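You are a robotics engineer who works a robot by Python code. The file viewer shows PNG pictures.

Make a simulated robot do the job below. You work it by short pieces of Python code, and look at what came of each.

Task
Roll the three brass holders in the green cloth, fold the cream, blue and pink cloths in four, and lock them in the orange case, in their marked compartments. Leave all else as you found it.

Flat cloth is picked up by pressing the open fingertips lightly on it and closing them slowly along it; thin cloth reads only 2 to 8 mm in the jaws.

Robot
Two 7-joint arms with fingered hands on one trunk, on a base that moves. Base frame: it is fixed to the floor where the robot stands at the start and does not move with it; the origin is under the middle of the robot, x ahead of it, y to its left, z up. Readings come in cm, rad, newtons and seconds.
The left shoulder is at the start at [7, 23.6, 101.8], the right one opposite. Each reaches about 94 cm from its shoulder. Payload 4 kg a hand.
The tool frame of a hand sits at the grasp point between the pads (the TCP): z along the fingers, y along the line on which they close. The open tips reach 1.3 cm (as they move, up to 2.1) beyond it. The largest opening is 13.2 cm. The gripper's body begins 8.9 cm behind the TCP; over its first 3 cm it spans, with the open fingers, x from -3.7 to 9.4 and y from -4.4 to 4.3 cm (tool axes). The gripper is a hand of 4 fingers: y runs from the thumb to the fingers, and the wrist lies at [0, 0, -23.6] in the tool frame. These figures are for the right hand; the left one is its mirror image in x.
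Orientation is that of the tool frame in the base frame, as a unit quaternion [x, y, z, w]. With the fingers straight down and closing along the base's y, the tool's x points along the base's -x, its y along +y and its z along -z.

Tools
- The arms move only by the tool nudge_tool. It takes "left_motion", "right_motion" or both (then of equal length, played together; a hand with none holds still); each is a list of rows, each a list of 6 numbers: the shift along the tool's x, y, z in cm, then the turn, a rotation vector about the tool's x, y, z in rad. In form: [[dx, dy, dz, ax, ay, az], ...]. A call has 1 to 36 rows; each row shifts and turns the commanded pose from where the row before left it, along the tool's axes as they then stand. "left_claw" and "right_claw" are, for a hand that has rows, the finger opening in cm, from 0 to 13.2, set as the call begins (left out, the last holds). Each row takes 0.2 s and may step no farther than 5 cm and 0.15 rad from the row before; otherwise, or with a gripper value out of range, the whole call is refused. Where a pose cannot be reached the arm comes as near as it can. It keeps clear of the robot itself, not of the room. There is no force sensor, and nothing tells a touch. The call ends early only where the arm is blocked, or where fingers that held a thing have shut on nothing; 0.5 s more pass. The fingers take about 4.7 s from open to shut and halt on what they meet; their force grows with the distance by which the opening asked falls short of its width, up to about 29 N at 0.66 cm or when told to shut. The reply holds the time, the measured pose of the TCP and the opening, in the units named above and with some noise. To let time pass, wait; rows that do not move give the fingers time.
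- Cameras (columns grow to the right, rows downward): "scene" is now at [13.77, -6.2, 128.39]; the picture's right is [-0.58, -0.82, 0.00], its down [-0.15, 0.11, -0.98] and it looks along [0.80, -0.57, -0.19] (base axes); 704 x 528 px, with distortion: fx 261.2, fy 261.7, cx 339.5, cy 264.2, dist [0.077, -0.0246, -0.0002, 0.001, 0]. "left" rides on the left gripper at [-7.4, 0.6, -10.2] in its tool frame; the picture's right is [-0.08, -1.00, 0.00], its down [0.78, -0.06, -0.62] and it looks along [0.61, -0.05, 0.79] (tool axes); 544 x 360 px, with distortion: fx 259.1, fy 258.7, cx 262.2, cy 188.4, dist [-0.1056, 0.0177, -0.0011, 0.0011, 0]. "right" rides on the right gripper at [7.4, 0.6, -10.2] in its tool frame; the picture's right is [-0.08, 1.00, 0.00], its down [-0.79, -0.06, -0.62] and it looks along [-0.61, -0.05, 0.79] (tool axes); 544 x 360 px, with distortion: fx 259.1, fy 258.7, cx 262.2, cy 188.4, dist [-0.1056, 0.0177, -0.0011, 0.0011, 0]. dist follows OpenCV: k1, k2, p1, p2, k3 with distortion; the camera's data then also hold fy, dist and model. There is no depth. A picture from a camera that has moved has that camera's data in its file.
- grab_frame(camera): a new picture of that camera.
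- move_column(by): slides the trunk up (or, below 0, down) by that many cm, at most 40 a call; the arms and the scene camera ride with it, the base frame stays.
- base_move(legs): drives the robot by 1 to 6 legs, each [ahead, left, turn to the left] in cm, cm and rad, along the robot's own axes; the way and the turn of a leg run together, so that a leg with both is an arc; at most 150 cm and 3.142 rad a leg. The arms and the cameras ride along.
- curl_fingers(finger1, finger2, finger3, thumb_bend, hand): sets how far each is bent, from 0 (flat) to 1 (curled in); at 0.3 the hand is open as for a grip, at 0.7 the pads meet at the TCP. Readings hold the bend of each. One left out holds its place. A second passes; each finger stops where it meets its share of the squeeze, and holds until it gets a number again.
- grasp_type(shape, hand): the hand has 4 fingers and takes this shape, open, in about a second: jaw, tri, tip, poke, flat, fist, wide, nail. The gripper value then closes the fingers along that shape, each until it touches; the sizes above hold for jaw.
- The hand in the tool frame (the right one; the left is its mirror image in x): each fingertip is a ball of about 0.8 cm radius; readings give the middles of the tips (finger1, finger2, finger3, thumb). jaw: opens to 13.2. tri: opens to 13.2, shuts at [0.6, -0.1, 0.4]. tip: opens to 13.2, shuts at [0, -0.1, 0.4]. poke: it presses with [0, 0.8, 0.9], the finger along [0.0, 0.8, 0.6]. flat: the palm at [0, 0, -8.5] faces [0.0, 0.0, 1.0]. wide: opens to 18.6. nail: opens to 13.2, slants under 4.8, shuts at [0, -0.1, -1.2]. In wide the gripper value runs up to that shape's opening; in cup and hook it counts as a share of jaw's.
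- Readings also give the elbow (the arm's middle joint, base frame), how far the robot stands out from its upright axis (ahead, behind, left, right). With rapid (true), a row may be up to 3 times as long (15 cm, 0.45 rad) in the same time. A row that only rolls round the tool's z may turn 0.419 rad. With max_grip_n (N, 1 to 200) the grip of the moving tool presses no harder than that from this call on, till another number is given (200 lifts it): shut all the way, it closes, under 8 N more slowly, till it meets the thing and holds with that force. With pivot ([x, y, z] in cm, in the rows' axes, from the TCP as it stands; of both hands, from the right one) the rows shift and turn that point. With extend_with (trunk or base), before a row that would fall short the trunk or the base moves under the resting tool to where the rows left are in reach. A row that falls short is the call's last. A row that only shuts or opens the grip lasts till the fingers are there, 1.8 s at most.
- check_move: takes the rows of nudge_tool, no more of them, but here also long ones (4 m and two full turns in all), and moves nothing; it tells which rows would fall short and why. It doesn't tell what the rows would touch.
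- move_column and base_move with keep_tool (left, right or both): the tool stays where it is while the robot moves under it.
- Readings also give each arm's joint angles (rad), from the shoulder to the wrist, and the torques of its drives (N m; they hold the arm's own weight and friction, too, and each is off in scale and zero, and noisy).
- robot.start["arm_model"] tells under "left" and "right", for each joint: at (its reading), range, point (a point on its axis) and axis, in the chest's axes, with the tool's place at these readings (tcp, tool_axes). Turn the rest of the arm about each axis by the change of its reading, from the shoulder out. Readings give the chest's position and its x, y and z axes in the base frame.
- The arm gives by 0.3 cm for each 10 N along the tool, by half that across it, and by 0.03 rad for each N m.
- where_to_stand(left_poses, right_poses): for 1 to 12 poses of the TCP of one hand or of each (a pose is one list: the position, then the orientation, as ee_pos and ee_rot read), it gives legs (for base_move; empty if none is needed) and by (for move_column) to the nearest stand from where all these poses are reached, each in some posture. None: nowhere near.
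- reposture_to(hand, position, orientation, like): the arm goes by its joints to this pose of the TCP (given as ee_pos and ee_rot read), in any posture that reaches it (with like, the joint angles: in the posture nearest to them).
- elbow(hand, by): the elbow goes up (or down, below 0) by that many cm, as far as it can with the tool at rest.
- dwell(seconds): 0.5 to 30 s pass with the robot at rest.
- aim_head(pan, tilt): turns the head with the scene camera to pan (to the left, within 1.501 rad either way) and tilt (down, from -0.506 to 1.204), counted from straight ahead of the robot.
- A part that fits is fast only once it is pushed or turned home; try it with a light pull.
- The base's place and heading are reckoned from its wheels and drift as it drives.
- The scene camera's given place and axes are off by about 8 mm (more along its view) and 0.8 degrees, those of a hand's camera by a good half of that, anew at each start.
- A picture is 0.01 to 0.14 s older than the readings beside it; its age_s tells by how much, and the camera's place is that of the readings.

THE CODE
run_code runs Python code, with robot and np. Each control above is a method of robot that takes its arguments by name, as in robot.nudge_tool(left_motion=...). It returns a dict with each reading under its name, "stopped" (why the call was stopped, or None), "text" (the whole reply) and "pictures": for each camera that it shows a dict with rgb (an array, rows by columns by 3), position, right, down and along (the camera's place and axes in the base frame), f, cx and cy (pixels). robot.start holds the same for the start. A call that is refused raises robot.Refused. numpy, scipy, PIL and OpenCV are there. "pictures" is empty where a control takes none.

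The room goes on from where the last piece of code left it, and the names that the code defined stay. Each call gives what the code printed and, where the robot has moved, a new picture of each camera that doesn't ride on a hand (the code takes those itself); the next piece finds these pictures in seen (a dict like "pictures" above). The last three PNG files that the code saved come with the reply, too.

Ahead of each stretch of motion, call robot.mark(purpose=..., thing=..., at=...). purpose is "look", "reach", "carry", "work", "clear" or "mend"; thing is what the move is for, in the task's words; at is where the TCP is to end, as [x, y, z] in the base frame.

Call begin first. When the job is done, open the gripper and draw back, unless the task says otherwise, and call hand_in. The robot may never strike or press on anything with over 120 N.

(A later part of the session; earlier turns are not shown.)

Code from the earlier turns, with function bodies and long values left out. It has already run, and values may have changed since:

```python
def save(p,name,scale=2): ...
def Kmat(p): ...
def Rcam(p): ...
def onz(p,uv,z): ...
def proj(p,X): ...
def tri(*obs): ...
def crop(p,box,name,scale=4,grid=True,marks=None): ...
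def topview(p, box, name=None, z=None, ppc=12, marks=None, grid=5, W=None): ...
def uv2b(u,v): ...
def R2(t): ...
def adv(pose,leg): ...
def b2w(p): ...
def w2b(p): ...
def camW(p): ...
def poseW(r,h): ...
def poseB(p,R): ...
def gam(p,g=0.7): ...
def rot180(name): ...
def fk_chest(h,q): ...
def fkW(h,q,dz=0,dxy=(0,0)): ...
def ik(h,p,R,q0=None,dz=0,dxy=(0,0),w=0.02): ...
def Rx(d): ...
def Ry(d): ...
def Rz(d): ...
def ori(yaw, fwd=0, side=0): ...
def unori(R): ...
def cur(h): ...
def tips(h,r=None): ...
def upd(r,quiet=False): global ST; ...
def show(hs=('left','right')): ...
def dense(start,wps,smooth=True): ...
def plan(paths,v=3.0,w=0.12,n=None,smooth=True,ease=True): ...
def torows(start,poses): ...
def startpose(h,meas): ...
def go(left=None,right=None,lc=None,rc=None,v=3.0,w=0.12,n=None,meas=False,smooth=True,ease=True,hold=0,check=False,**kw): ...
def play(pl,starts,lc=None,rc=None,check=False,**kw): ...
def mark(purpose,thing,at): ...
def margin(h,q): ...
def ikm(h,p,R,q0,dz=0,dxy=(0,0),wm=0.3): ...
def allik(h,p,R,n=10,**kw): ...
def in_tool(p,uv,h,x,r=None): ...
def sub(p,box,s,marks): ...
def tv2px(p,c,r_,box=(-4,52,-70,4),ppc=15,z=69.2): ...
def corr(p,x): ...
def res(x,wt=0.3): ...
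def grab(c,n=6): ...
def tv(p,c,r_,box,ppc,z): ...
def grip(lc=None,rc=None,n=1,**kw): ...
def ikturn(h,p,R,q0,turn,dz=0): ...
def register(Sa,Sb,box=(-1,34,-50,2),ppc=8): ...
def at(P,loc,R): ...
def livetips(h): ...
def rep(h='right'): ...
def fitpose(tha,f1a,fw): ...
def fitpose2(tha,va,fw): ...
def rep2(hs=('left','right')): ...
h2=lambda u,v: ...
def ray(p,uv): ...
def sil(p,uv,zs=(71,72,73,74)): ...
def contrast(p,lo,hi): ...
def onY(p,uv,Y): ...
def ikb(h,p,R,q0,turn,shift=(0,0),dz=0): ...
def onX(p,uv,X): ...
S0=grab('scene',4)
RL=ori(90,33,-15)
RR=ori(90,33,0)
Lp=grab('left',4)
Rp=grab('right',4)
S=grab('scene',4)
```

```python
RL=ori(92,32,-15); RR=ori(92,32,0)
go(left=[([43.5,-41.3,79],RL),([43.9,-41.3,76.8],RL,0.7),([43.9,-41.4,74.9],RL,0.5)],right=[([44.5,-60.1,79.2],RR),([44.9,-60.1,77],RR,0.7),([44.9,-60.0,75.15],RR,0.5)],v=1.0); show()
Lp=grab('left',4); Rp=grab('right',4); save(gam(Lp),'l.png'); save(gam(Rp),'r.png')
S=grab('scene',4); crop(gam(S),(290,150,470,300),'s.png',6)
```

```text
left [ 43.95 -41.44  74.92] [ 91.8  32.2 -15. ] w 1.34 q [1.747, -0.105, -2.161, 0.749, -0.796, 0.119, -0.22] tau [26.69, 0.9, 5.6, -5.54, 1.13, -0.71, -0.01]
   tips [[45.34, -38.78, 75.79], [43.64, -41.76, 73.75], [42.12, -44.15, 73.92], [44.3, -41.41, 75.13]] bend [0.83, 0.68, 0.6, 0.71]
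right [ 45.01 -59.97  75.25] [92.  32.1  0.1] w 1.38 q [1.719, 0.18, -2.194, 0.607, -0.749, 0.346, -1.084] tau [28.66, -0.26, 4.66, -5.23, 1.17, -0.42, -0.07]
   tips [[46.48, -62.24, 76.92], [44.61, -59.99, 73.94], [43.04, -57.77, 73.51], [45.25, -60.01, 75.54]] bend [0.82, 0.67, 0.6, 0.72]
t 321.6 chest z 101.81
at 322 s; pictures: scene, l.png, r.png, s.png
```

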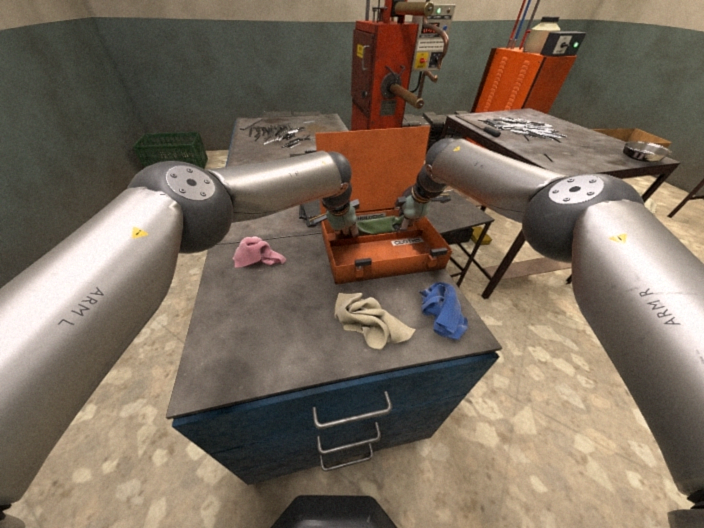

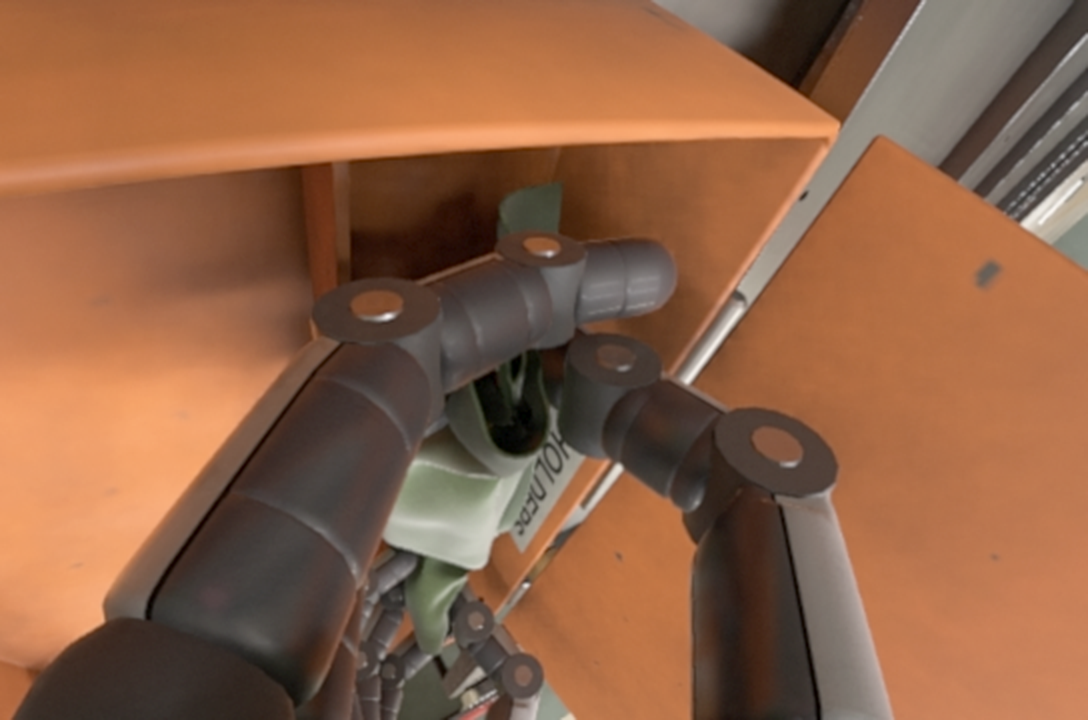

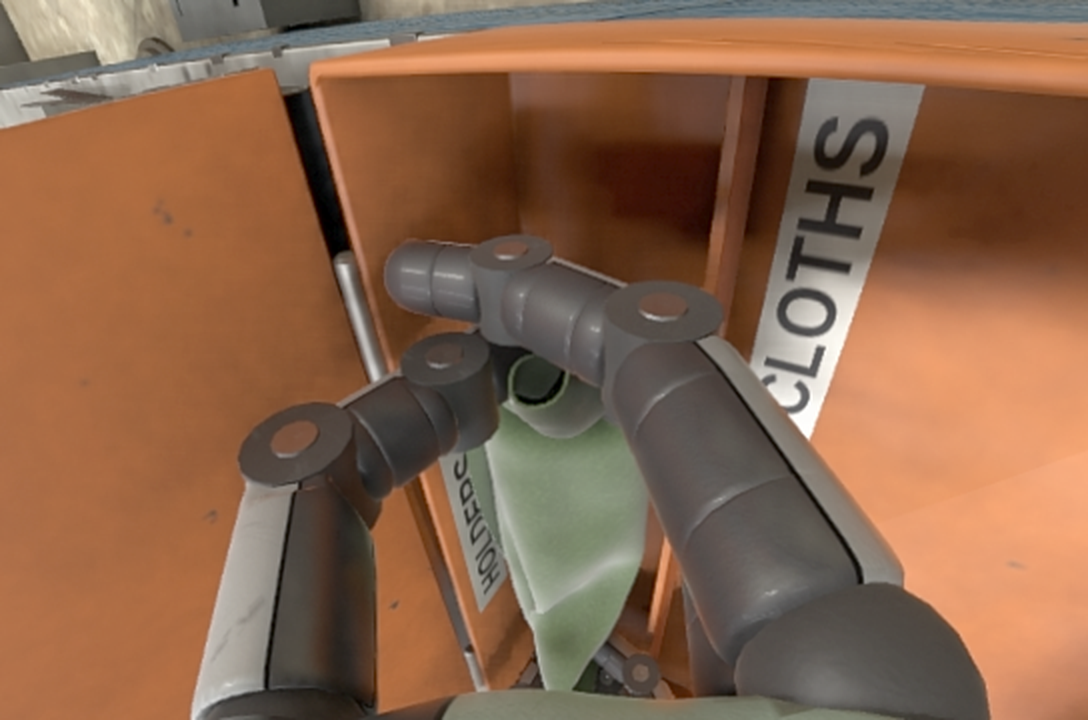

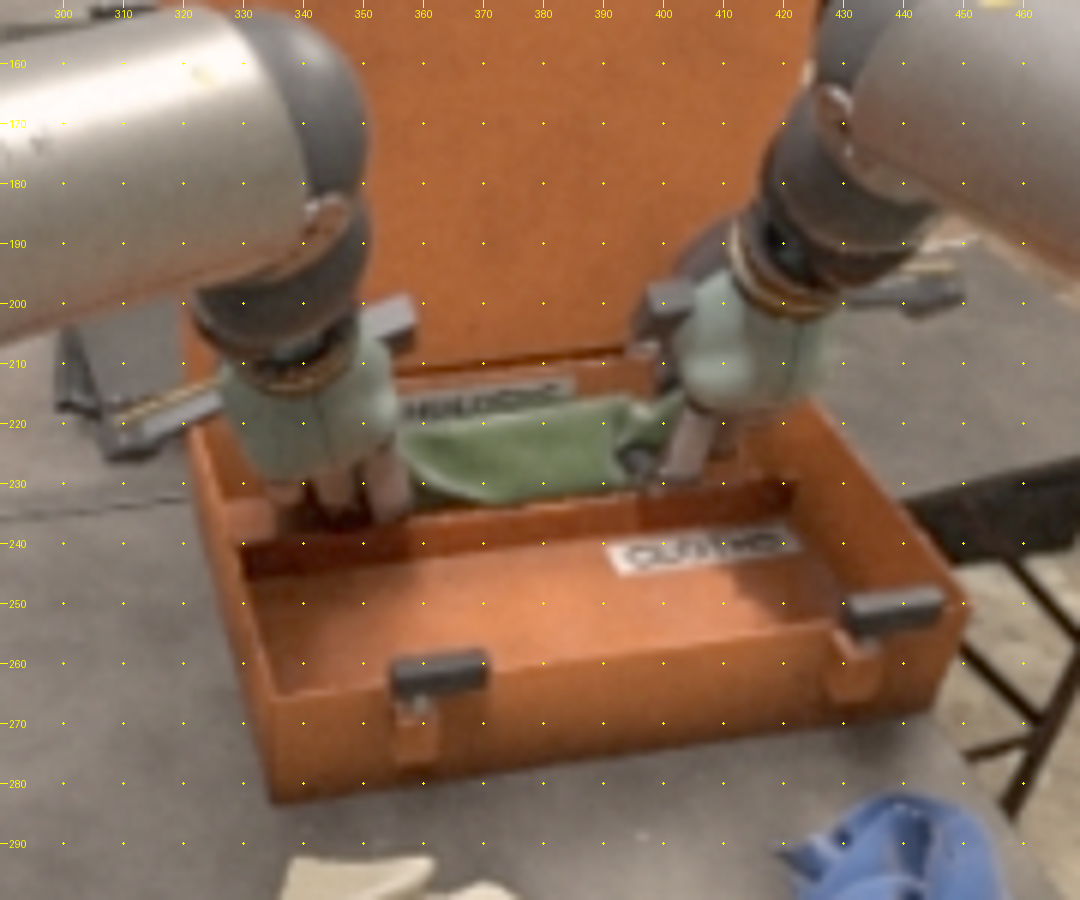

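```python
mark('clear','green roll',[37,-50.7,86])
upd(robot.curl_fingers(thumb_bend=0.6,hand='right')); upd(robot.curl_fingers(thumb_bend=0.6,hand='left')); rep2()
Lp=grab('left',2); Rp=grab('right',2); save(gam(Lp),'l0.png'); save(gam(Rp),'r0.png')
go(left=[([43.0,-40.6,76.8],RL,0.5),([41,-39.8,80.5],RL,1.0)],right=[([44.1,-60.6,77.1],RR,0.5),([42,-61,80.8],RR,1.0)]); show()
Lp=grab('left',4); Rp=grab('right',4); save(gam(Lp),'l.png'); save(gam(Rp),'r.png')
S=grab('scene',4); crop(gam(S),(290,150,470,300),'s.png',6)
```

```text
left cmd z 74.90 meas [ 43.76 -41.53  74.85] [ 91.8  32.1 -15. ] w 1.09 tau [28.88, 2.34, 4.57, -6.4, 1.1, -1.15, 0.03] tips z [75.71 75.41 73.85 75.95]
right cmd z 75.15 meas [ 44.85 -59.96  75.25] [92.  32.1  0.1] w 1.09 tau [29.14, 0.23, 4.8, -5.19, 1.76, -1.02, -0.09] tips z [76.92 75.77 73.67 76.35]
left [ 40.97 -39.83  80.51] [ 91.8  32.2 -15.1] w 1.25 q [1.888, 0.026, -2.077, 1.033, -0.885, 0.045, -0.15] tau [25.35, 1.46, 6.64, -4.5, 0.86, -0.43, 0.01]
   tips [[42.35, -37.17, 81.37], [42.12, -39.5, 81.51], [39.14, -42.54, 79.51], [43.79, -39.34, 81.75]] bend [0.83, 0.8, 0.6, 0.58]
right [ 41.98 -60.9   80.8 ] [91.9 32.1  0.1] w 1.22 q [1.864, 0.328, -2.133, 0.883, -0.836, 0.26, -1.061] tau [25.53, -0.91, 6.05, -3.96, 1.04, -0.39, -0.14]
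   tips [[43.46, -63.17, 82.47], [43.09, -60.83, 81.93], [40.2, -58.64, 79.03], [44.76, -60.72, 82.11]] bend [0.82, 0.8, 0.6, 0.58]
t 327.9 chest z 101.81
at 329 s; pictures: scene, l.png, r.png, s.png
```

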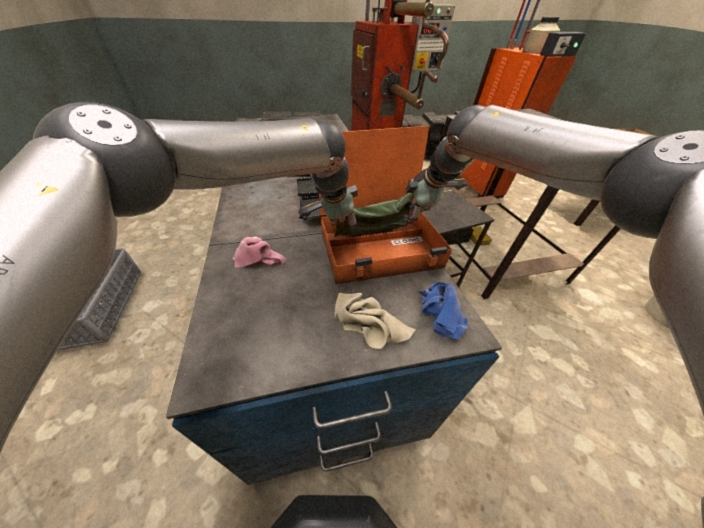

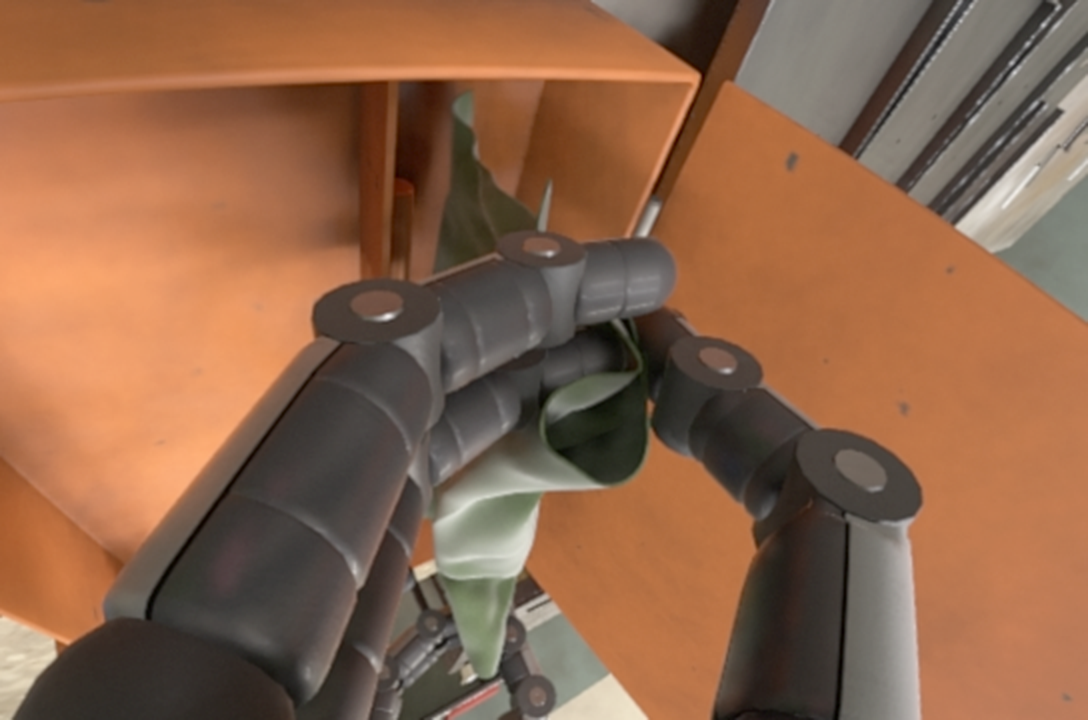

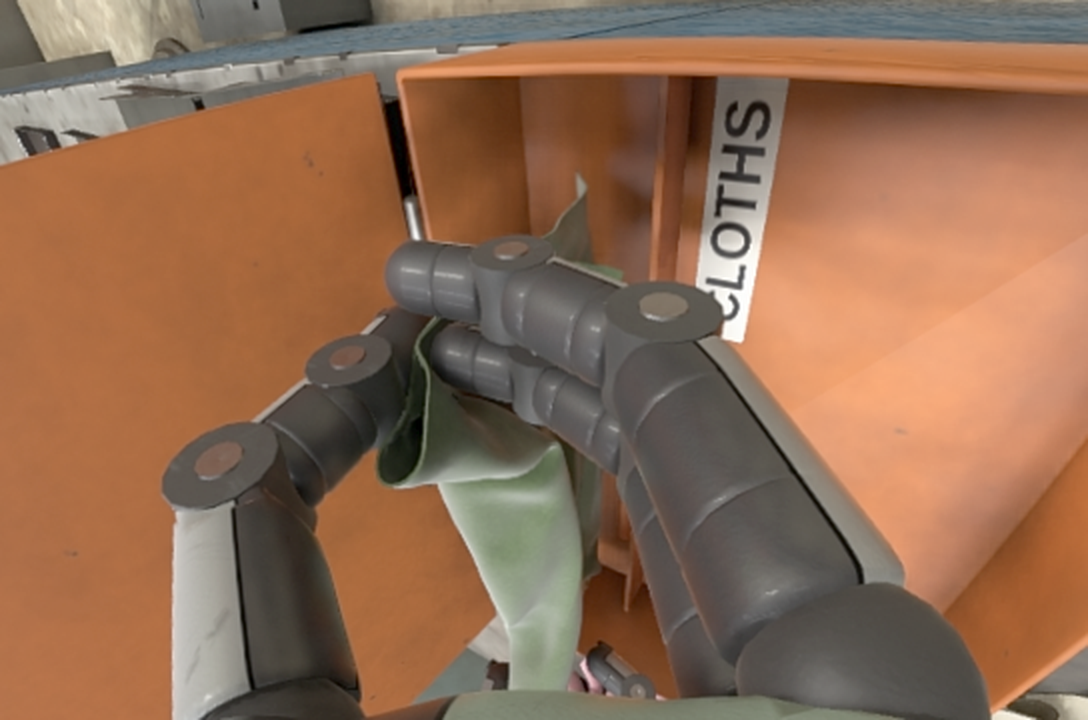

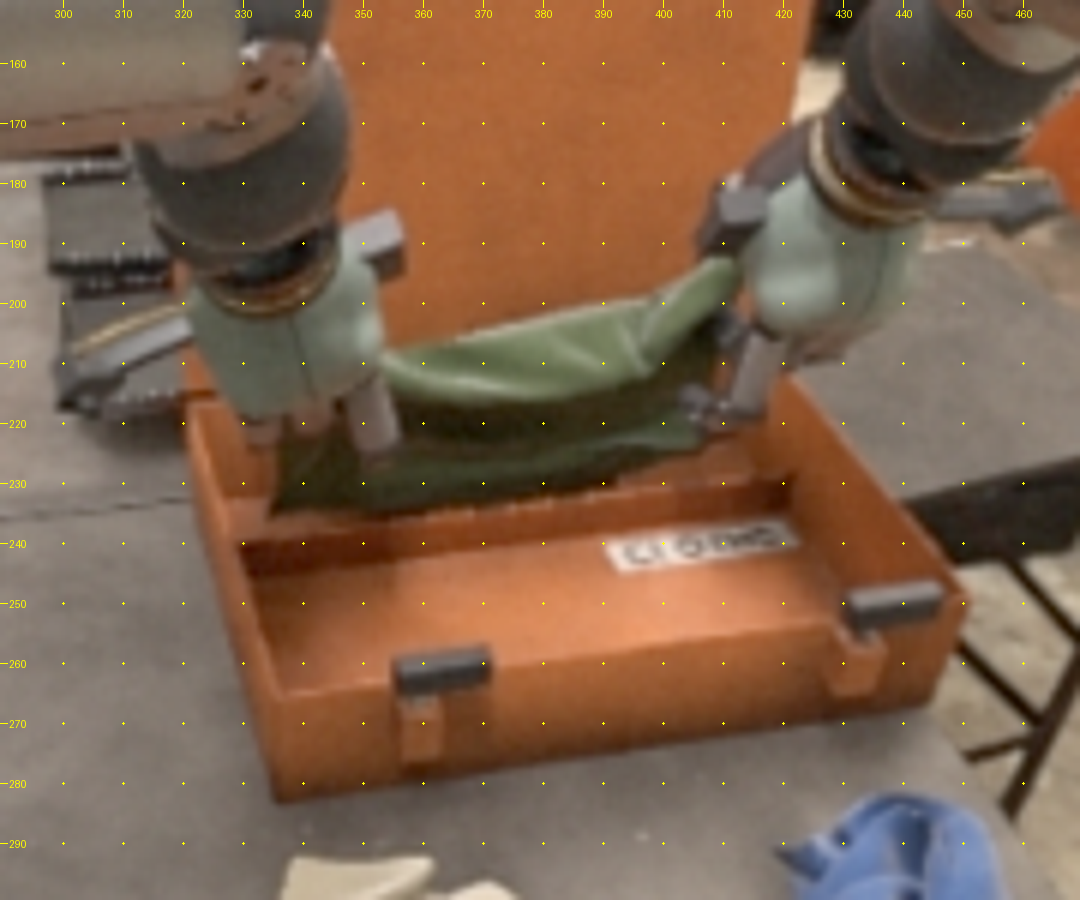

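```python
Lp=grab('left',10); Rp=grab('right',10); S=grab('scene',10)
crop(gam(Lp,0.55),(170,30,340,340),'l.png',3.5); crop(gam(Rp,0.55),(180,70,350,360),'r.png',3.7)
crop(gam(S,0.5),(315,185,435,255),'s.png',9)
print(onz(Lp,h2(403,183),71.6))
```

```text
[ 41.35 -41.11  71.6 ]
at 329 s; pictures: l.png, r.png, s.png
```

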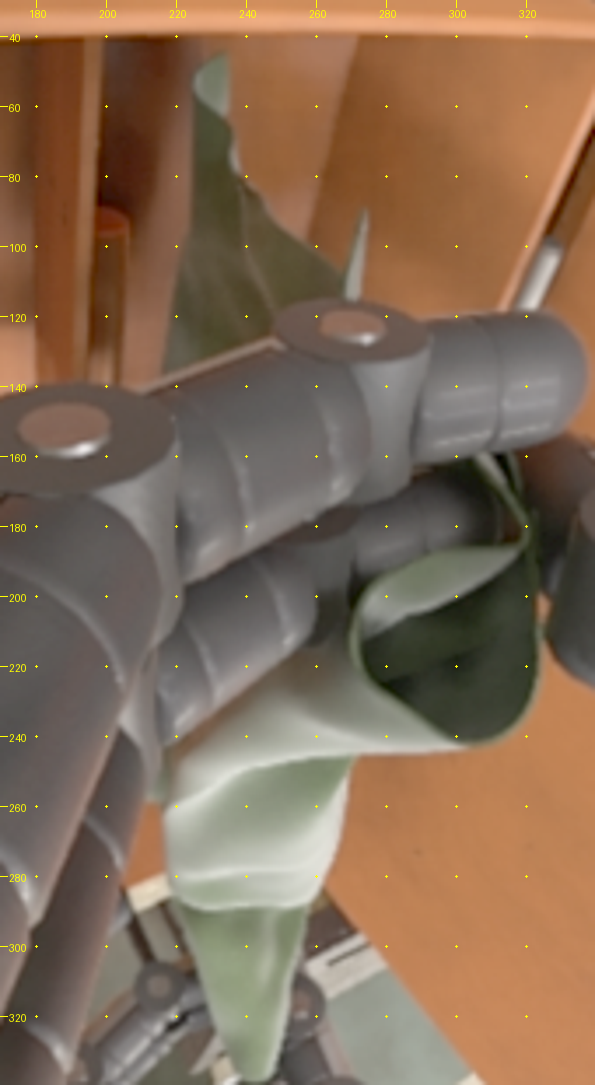

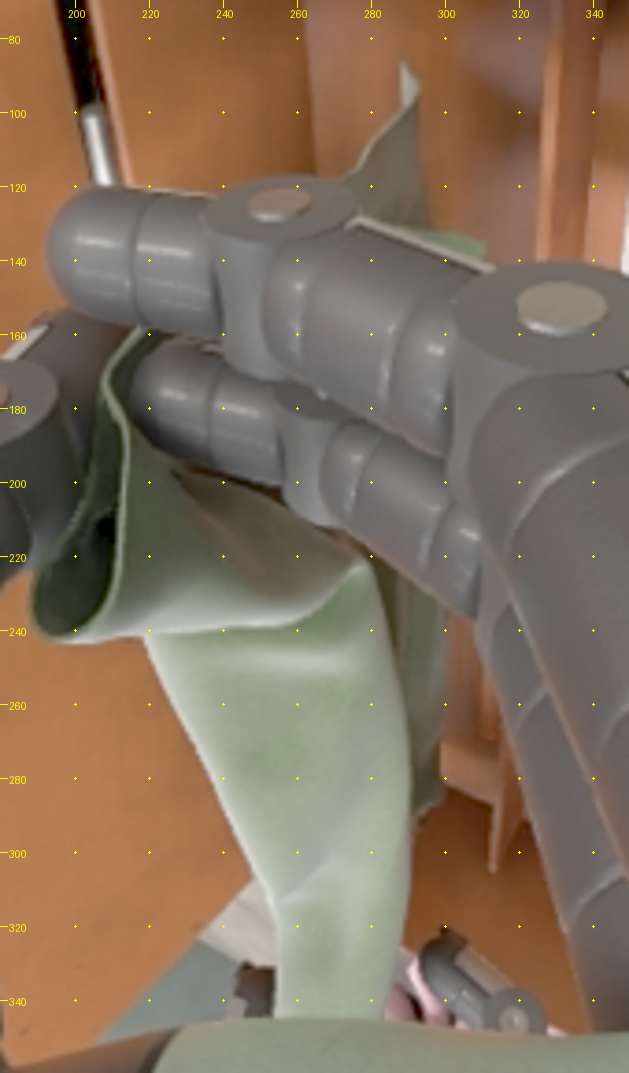

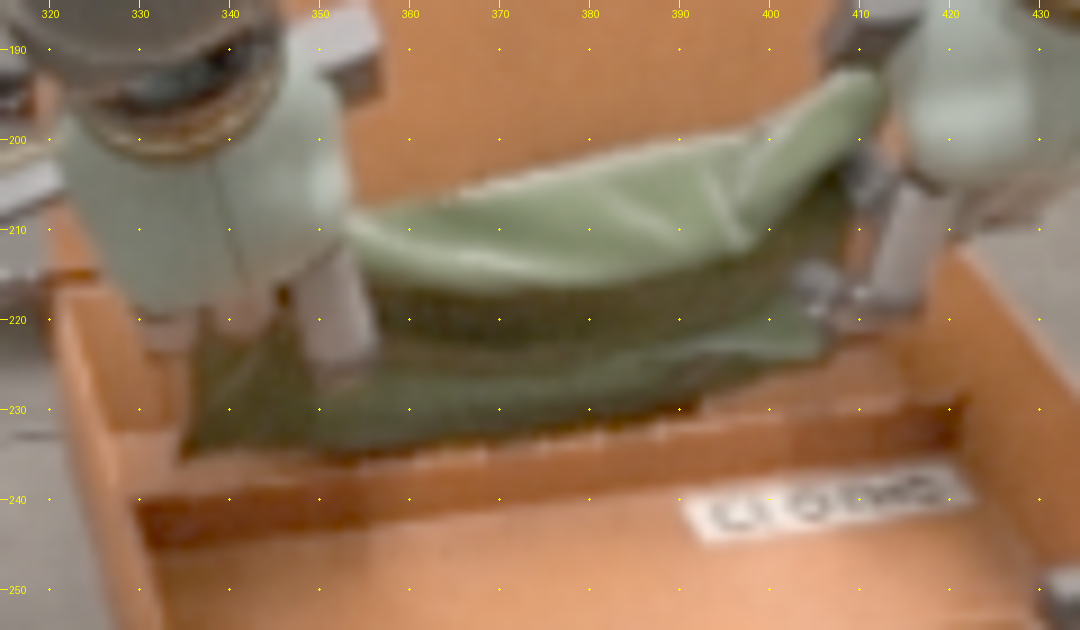

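View /workdir/runs/start0/l0.png

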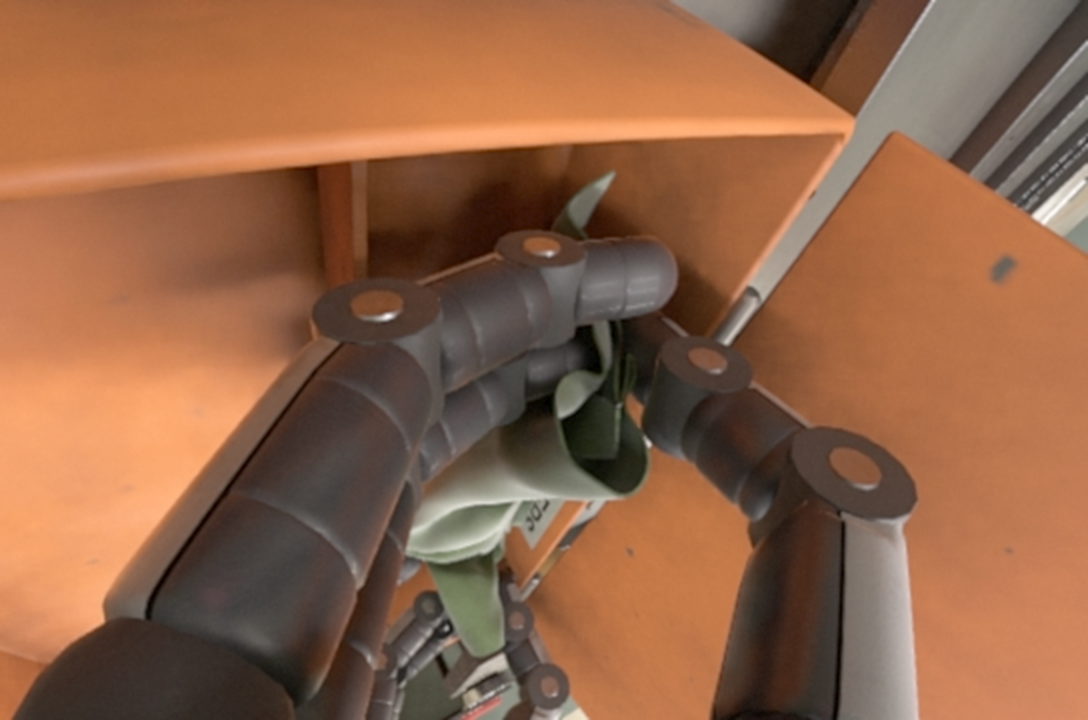

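View /workdir/runs/start0/r0.png

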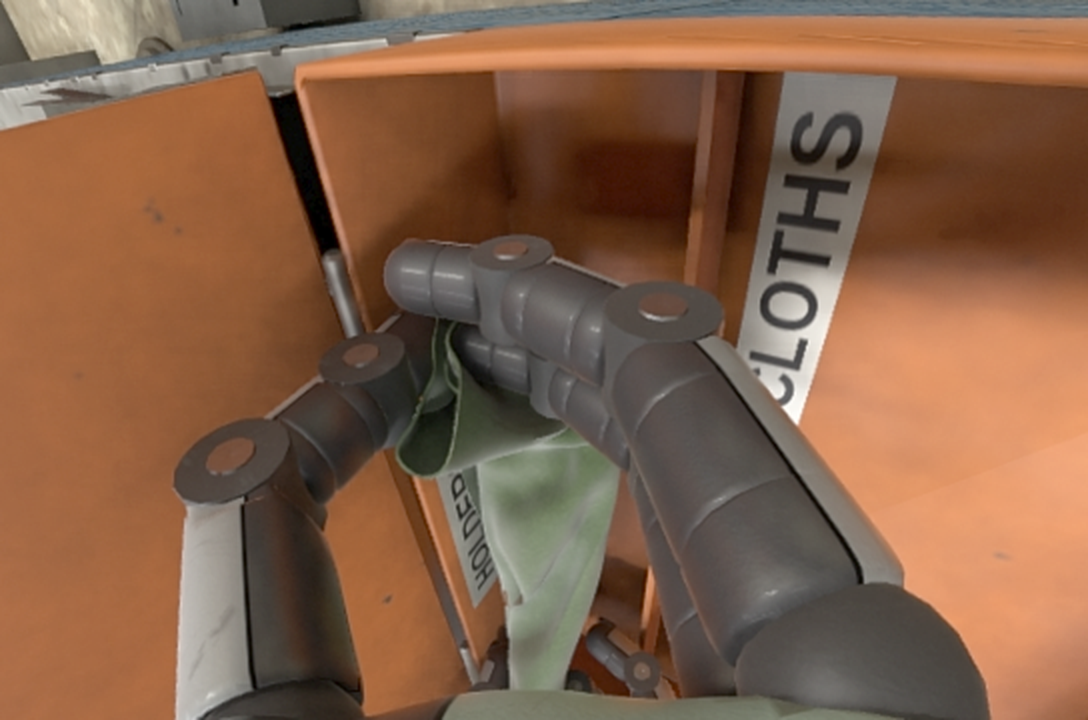

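```python
import linecache,os
ks=sorted([k for k in linecache.cache if k.startswith('code')],key=lambda k:int(k[4:])); print(ks)
print(os.listdir('/workdir/runs/start0')[:80])
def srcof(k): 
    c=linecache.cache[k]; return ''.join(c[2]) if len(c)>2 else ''
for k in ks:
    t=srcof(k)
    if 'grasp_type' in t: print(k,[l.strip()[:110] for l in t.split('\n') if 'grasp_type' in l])
```

```text
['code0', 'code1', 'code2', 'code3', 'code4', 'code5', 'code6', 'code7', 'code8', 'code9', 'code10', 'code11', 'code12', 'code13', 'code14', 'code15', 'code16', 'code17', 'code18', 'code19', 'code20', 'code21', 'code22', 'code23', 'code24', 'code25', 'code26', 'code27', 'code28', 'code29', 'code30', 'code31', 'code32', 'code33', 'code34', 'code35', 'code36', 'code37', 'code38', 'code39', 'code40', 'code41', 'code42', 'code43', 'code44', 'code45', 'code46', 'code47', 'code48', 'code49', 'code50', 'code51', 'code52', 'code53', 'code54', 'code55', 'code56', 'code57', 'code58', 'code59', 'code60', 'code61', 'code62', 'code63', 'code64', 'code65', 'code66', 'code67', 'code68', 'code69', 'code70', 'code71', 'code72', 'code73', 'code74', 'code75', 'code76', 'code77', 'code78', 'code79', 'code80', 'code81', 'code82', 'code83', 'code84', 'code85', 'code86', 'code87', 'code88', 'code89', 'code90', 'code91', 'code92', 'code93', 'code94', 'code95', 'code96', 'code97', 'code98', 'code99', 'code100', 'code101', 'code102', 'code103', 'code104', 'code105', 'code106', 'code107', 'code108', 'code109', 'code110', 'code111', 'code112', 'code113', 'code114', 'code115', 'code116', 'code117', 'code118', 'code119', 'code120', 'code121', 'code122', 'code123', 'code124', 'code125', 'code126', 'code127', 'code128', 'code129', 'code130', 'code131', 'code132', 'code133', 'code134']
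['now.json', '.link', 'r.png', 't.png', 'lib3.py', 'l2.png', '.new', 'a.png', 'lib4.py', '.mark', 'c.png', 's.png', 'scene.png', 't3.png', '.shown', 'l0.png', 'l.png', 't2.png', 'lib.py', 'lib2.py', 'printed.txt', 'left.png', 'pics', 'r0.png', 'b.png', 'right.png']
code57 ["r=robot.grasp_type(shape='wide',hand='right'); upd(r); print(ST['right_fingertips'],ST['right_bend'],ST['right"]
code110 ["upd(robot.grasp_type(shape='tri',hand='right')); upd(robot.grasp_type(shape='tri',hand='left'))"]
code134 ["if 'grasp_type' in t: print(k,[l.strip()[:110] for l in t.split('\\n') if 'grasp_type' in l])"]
at 329 s; pictures: none, as the robot has not moved
```

```python
mark('mend','green cloth (the roll came undone)',[28,-16,90])
wl=[([39.5,-39.8,88],ori(91,28,-12),1.6),([34,-30,93],ori(90,15,-5)),([28,-6,90],ori(90,0,0))]
wr=[([40.3,-60.5,88],ori(91,28,0),1.6),([34,-50.5,93],ori(90,17,0)),([28,-26.5,90],ori(90,0,0))]
r_=go(left=wl,right=wr,check=True)
if 'every row' in r_['text']:
    go(left=wl[:1],right=wr[:1]); 
    Lp=grab('left',6); Rp=grab('right',6); save(gam(Lp),'l.png'); save(gam(Rp),'r.png')
    S=grab('scene',6); crop(gam(S),(290,130,470,280),'s.png',6); show()
```

```text
19 rows: right hand would fall short: row 17, 18, 19 (row 17: the arm would meet the robot's body; short by 1.8 cm and 0.017 rad; no clear posture reaches the last pose from here; it does with the base 10.0 cm ahead and 0.0 to the left and the trunk moved by 30.0; with extend_with the robot looks for a place from which the rows are in reach)
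left fingertips at the last pose, as now bent (base frame): [[56.1, -10.9, 90.6], [58.0, -12.3, 90.3], [58.4, -16.9, 89.5], [58.6, -10.9, 89.6]]
right fingertips at the last pose, as now bent (base frame): [[78.9, -21.0, 90.6], [76.6, -20.5, 90.3], [73.0, -23.2, 89.5], [77.3, -19.1, 89.6]]
at 329 s; pictures: scene
```

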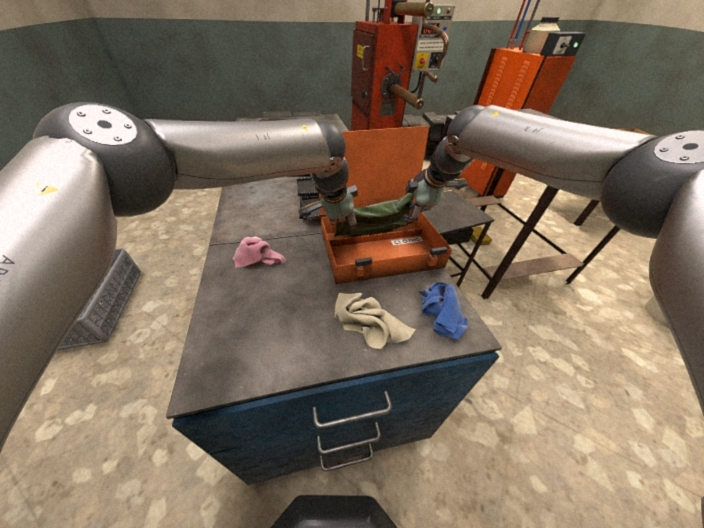

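```python
wl=[([39.5,-39.8,88],ori(91,28,-12),1.6),([34,-30,92],ori(90,22,-5)),([28,-6,89],ori(90,12,0))]
wr=[([40.3,-60.5,88],ori(91,28,0),1.6),([34,-50.5,92],ori(90,24,5)),([28,-26.5,89],ori(90,15,15))]
go(left=wl,right=wr,check=True);
go(left=wl+[([22,-6,74],ori(90,-5,0))],right=wr+[([22,-26.5,74],ori(90,-5,8))],check=True);
go(left=wl+[([28.5,-9,71.5],ori(90,-2,0)),([6,-9,71.5],ori(90,-2,0))],right=wr+[([28.5,-23,71.2],ori(90,-2,0)),([6,-23,71.2],ori(90,-2,0))],check=True);
```

```text
19 rows: every row is in reach
left fingertips at the last pose, as now bent (base frame): [[56.0, -11.1, 90.0], [57.9, -12.4, 89.6], [58.5, -16.7, 88.0], [58.6, -10.8, 89.2]]
right fingertips at the last pose, as now bent (base frame): [[79.0, -21.3, 89.5], [76.7, -20.8, 89.6], [72.9, -23.0, 88.5], [77.4, -19.2, 89.4]]
24 rows: every row is in reach
left fingertips at the last pose, as now bent (base frame): [[53.7, -16.3, 74.4], [55.6, -17.7, 74.1], [56.0, -22.4, 73.7], [56.2, -16.3, 73.3]]
right fingertips at the last pose, as now bent (base frame): [[76.6, -26.5, 74.1], [74.3, -26.0, 74.1], [70.5, -28.7, 74.0], [74.8, -24.6, 73.3]]
32 rows: right hand would fall short: row 23, 24 (row 23: the arm would meet the robot's body; short by 2.6 cm and 0.052 rad; another posture of the arm reaches the last pose; with extend_with the robot looks for a place from which the rows are in reach)
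left fingertips at the last pose, as now bent (base frame): [[50.0, -32.1, 72.0], [51.9, -33.5, 71.7], [52.4, -38.2, 71.0], [52.5, -32.1, 70.9]]
right fingertips at the last pose, as now bent (base frame): [[66.9, -39.7, 71.7], [64.6, -39.2, 71.4], [60.9, -41.9, 70.7], [65.2, -37.8, 70.7]]
at 329 s; pictures: scene
```

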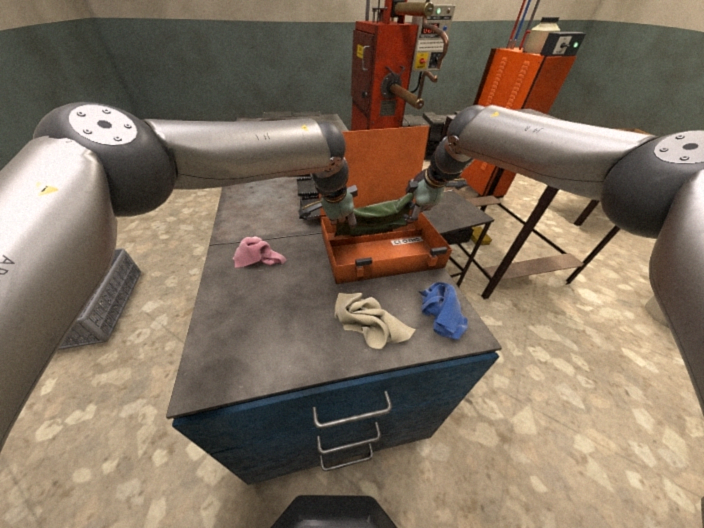

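```python
mark('mend','green cloth (the roll came undone)',[28,-16,89])
go(left=wl[:1],right=wr[:1]); 
Lp=grab('left',6); Rp=grab('right',6); save(gam(Lp),'l.png'); save(gam(Rp),'r.png')
S=grab('scene',6); crop(gam(S),(290,130,470,280),'s.png',6); show()
```

```text
left [ 39.43 -39.82  88.09] [ 91.   28.1 -12. ] w 1.25 q [2.021, -0.045, -2.086, 0.922, -1.025, 0.279, -0.218] tau [25.49, 3.21, 5.73, -4.89, 0.72, -0.45, 0.04]
   tips [[40.96, -37.26, 89.01], [40.67, -39.59, 89.02], [37.46, -42.42, 87.06], [42.35, -39.49, 89.17]] bend [0.83, 0.8, 0.6, 0.58]
right [ 40.32 -60.44  88.06] [91.2 28.6  0.2] w 1.22 q [1.983, 0.274, -2.147, 0.808, -1.0, 0.412, -1.093] tau [24.77, -1.24, 5.26, -4.42, 0.91, -0.2, -0.14]
   tips [[41.87, -62.74, 89.61], [41.49, -60.39, 89.12], [38.45, -58.16, 86.42], [43.17, -60.3, 89.19]] bend [0.82, 0.8, 0.6, 0.58]
t 331.0 chest z 101.72
at 332 s; pictures: scene, l.png, r.png, s.png
```

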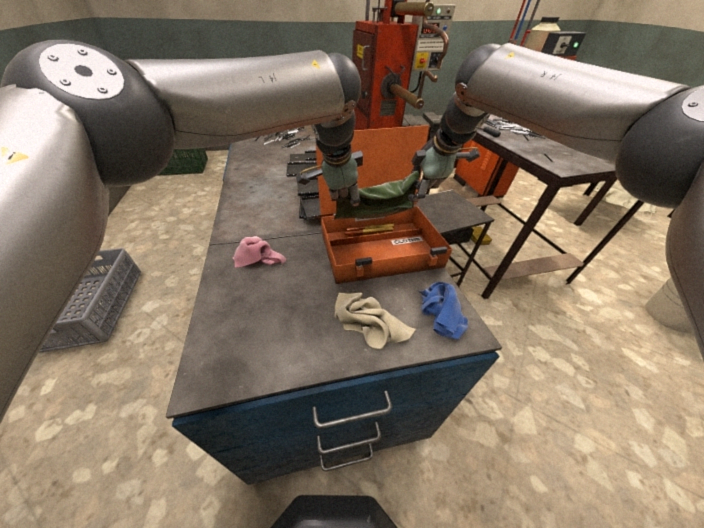

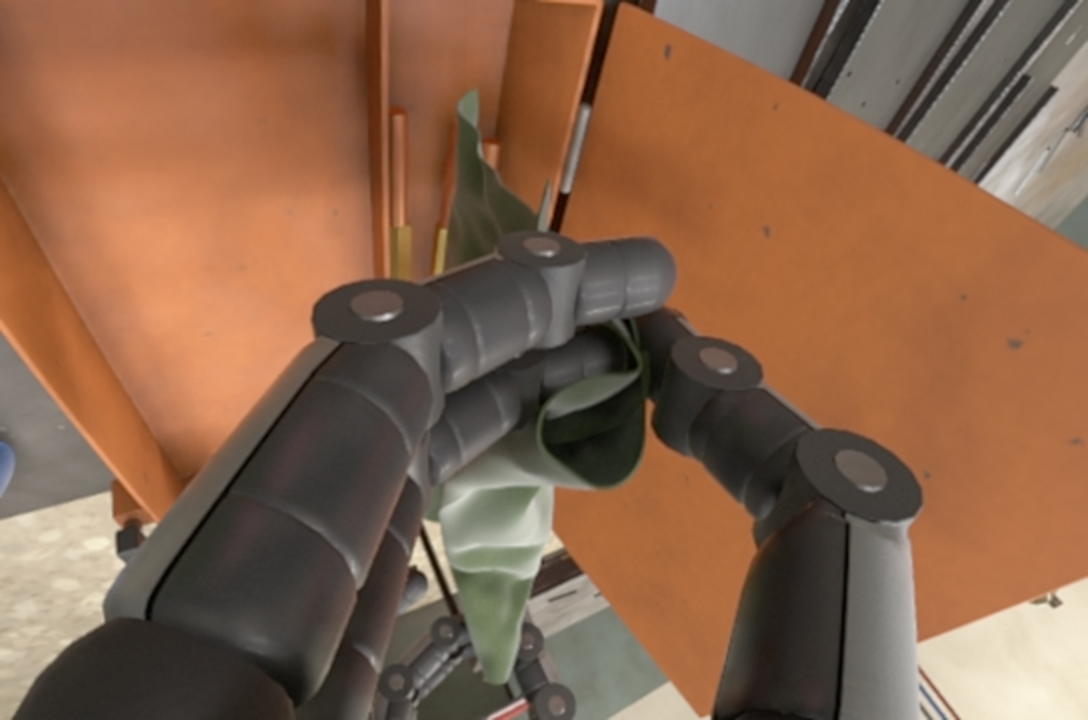

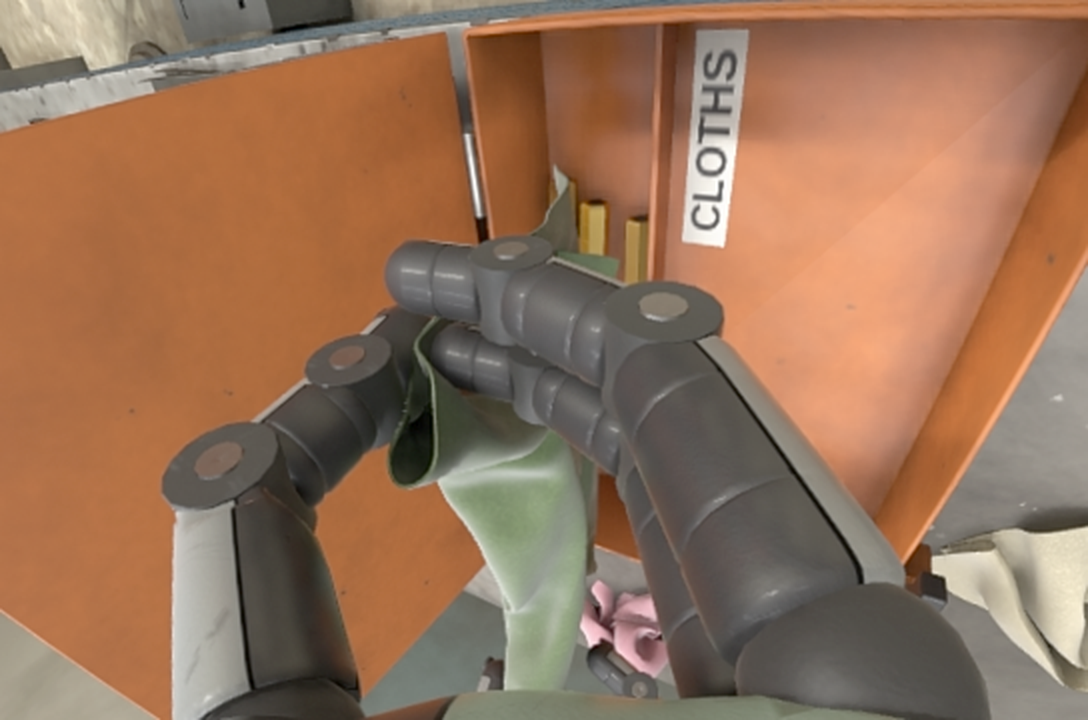

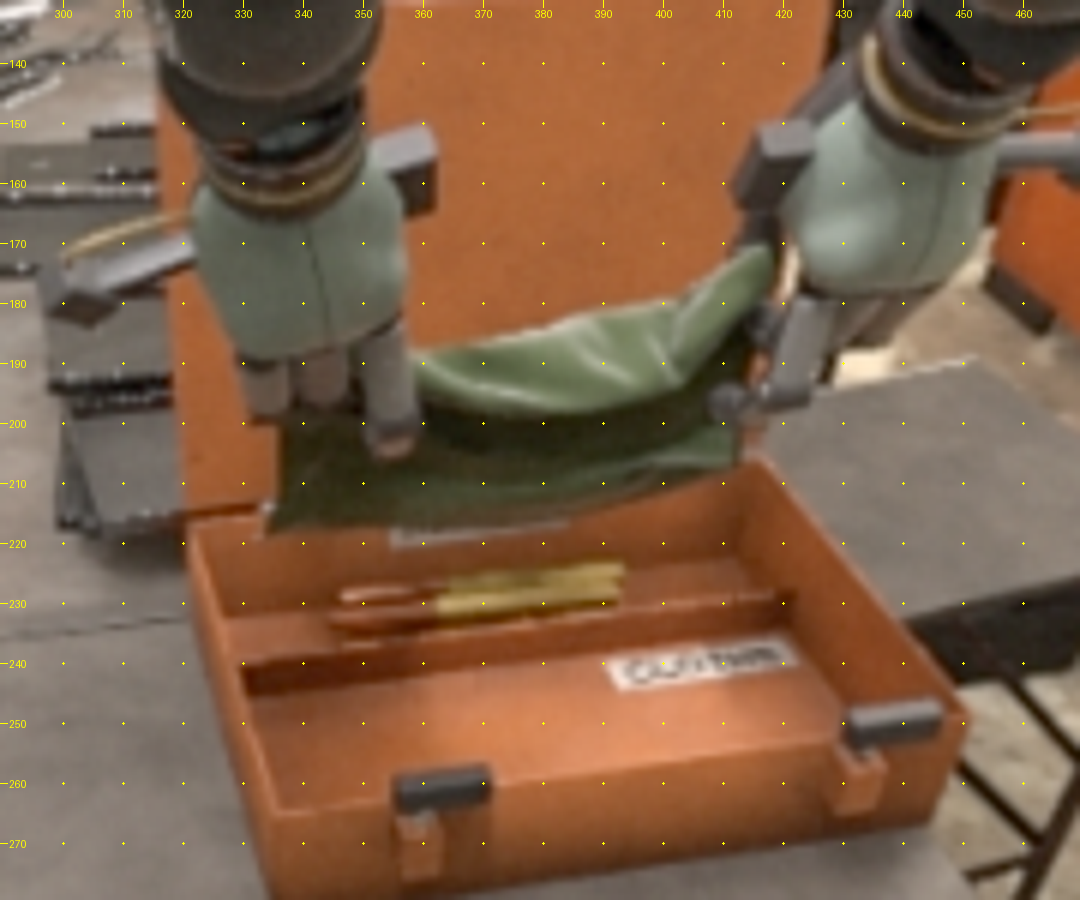

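```python
wl=[([35,-30,90.5],ori(90,22,-5)),([28,-6,85],ori(90,8,0))]
wr=[([35,-50.5,90.5],ori(90,24,5)),([28,-26.5,85],ori(90,12,14))]
r_=go(left=wl,right=wr,check=True)
if 'every row' in r_['text']:
    go(left=wl,right=wr,v=2.5)
    Lp=grab('left',6); Rp=grab('right',6); save(gam(Lp),'l.png'); save(gam(Rp),'r.png')
    S=grab('scene',6); crop(gam(S,0.55),(200,170,360,320),'s.png',6); show()
```

```text
14 rows: every row is in reach
left fingertips at the last pose, as now bent (base frame): [[56.0, -11.0, 85.8], [57.9, -12.3, 85.5], [58.5, -16.8, 84.1], [58.6, -10.8, 85.0]]
right fingertips at the last pose, as now bent (base frame): [[79.0, -21.2, 85.4], [76.7, -20.7, 85.6], [72.9, -23.0, 84.6], [77.3, -19.1, 85.2]]
left [28.01 -5.93 84.99] [90.1  7.8  0.1] w 1.25 q [2.262, 0.67, -2.217, 1.609, -1.299, 0.394, -0.525] tau [19.02, -4.64, 8.89, -3.76, 0.3, -0.21, 0.1]
   tips [[29.97, -3.65, 85.82], [29.49, -5.92, 85.47], [25.58, -8.21, 84.21], [31.13, -5.88, 85.04]] bend [0.83, 0.8, 0.6, 0.58]
right [ 27.96 -26.41  85.05] [90.  12.3 13.8] w 1.22 q [1.96, 0.014, -1.819, 1.143, -1.168, 0.403, -0.499] tau [22.41, 1.81, 7.34, -2.95, 0.59, -0.08, -0.11]
   tips [[29.84, -28.94, 85.52], [29.38, -26.56, 85.73], [25.75, -23.9, 84.59], [31.02, -26.41, 85.35]] bend [0.82, 0.8, 0.6, 0.58]
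t 335.9 chest z 101.75
at 337 s; pictures: scene, l.png, r.png, s.png
```

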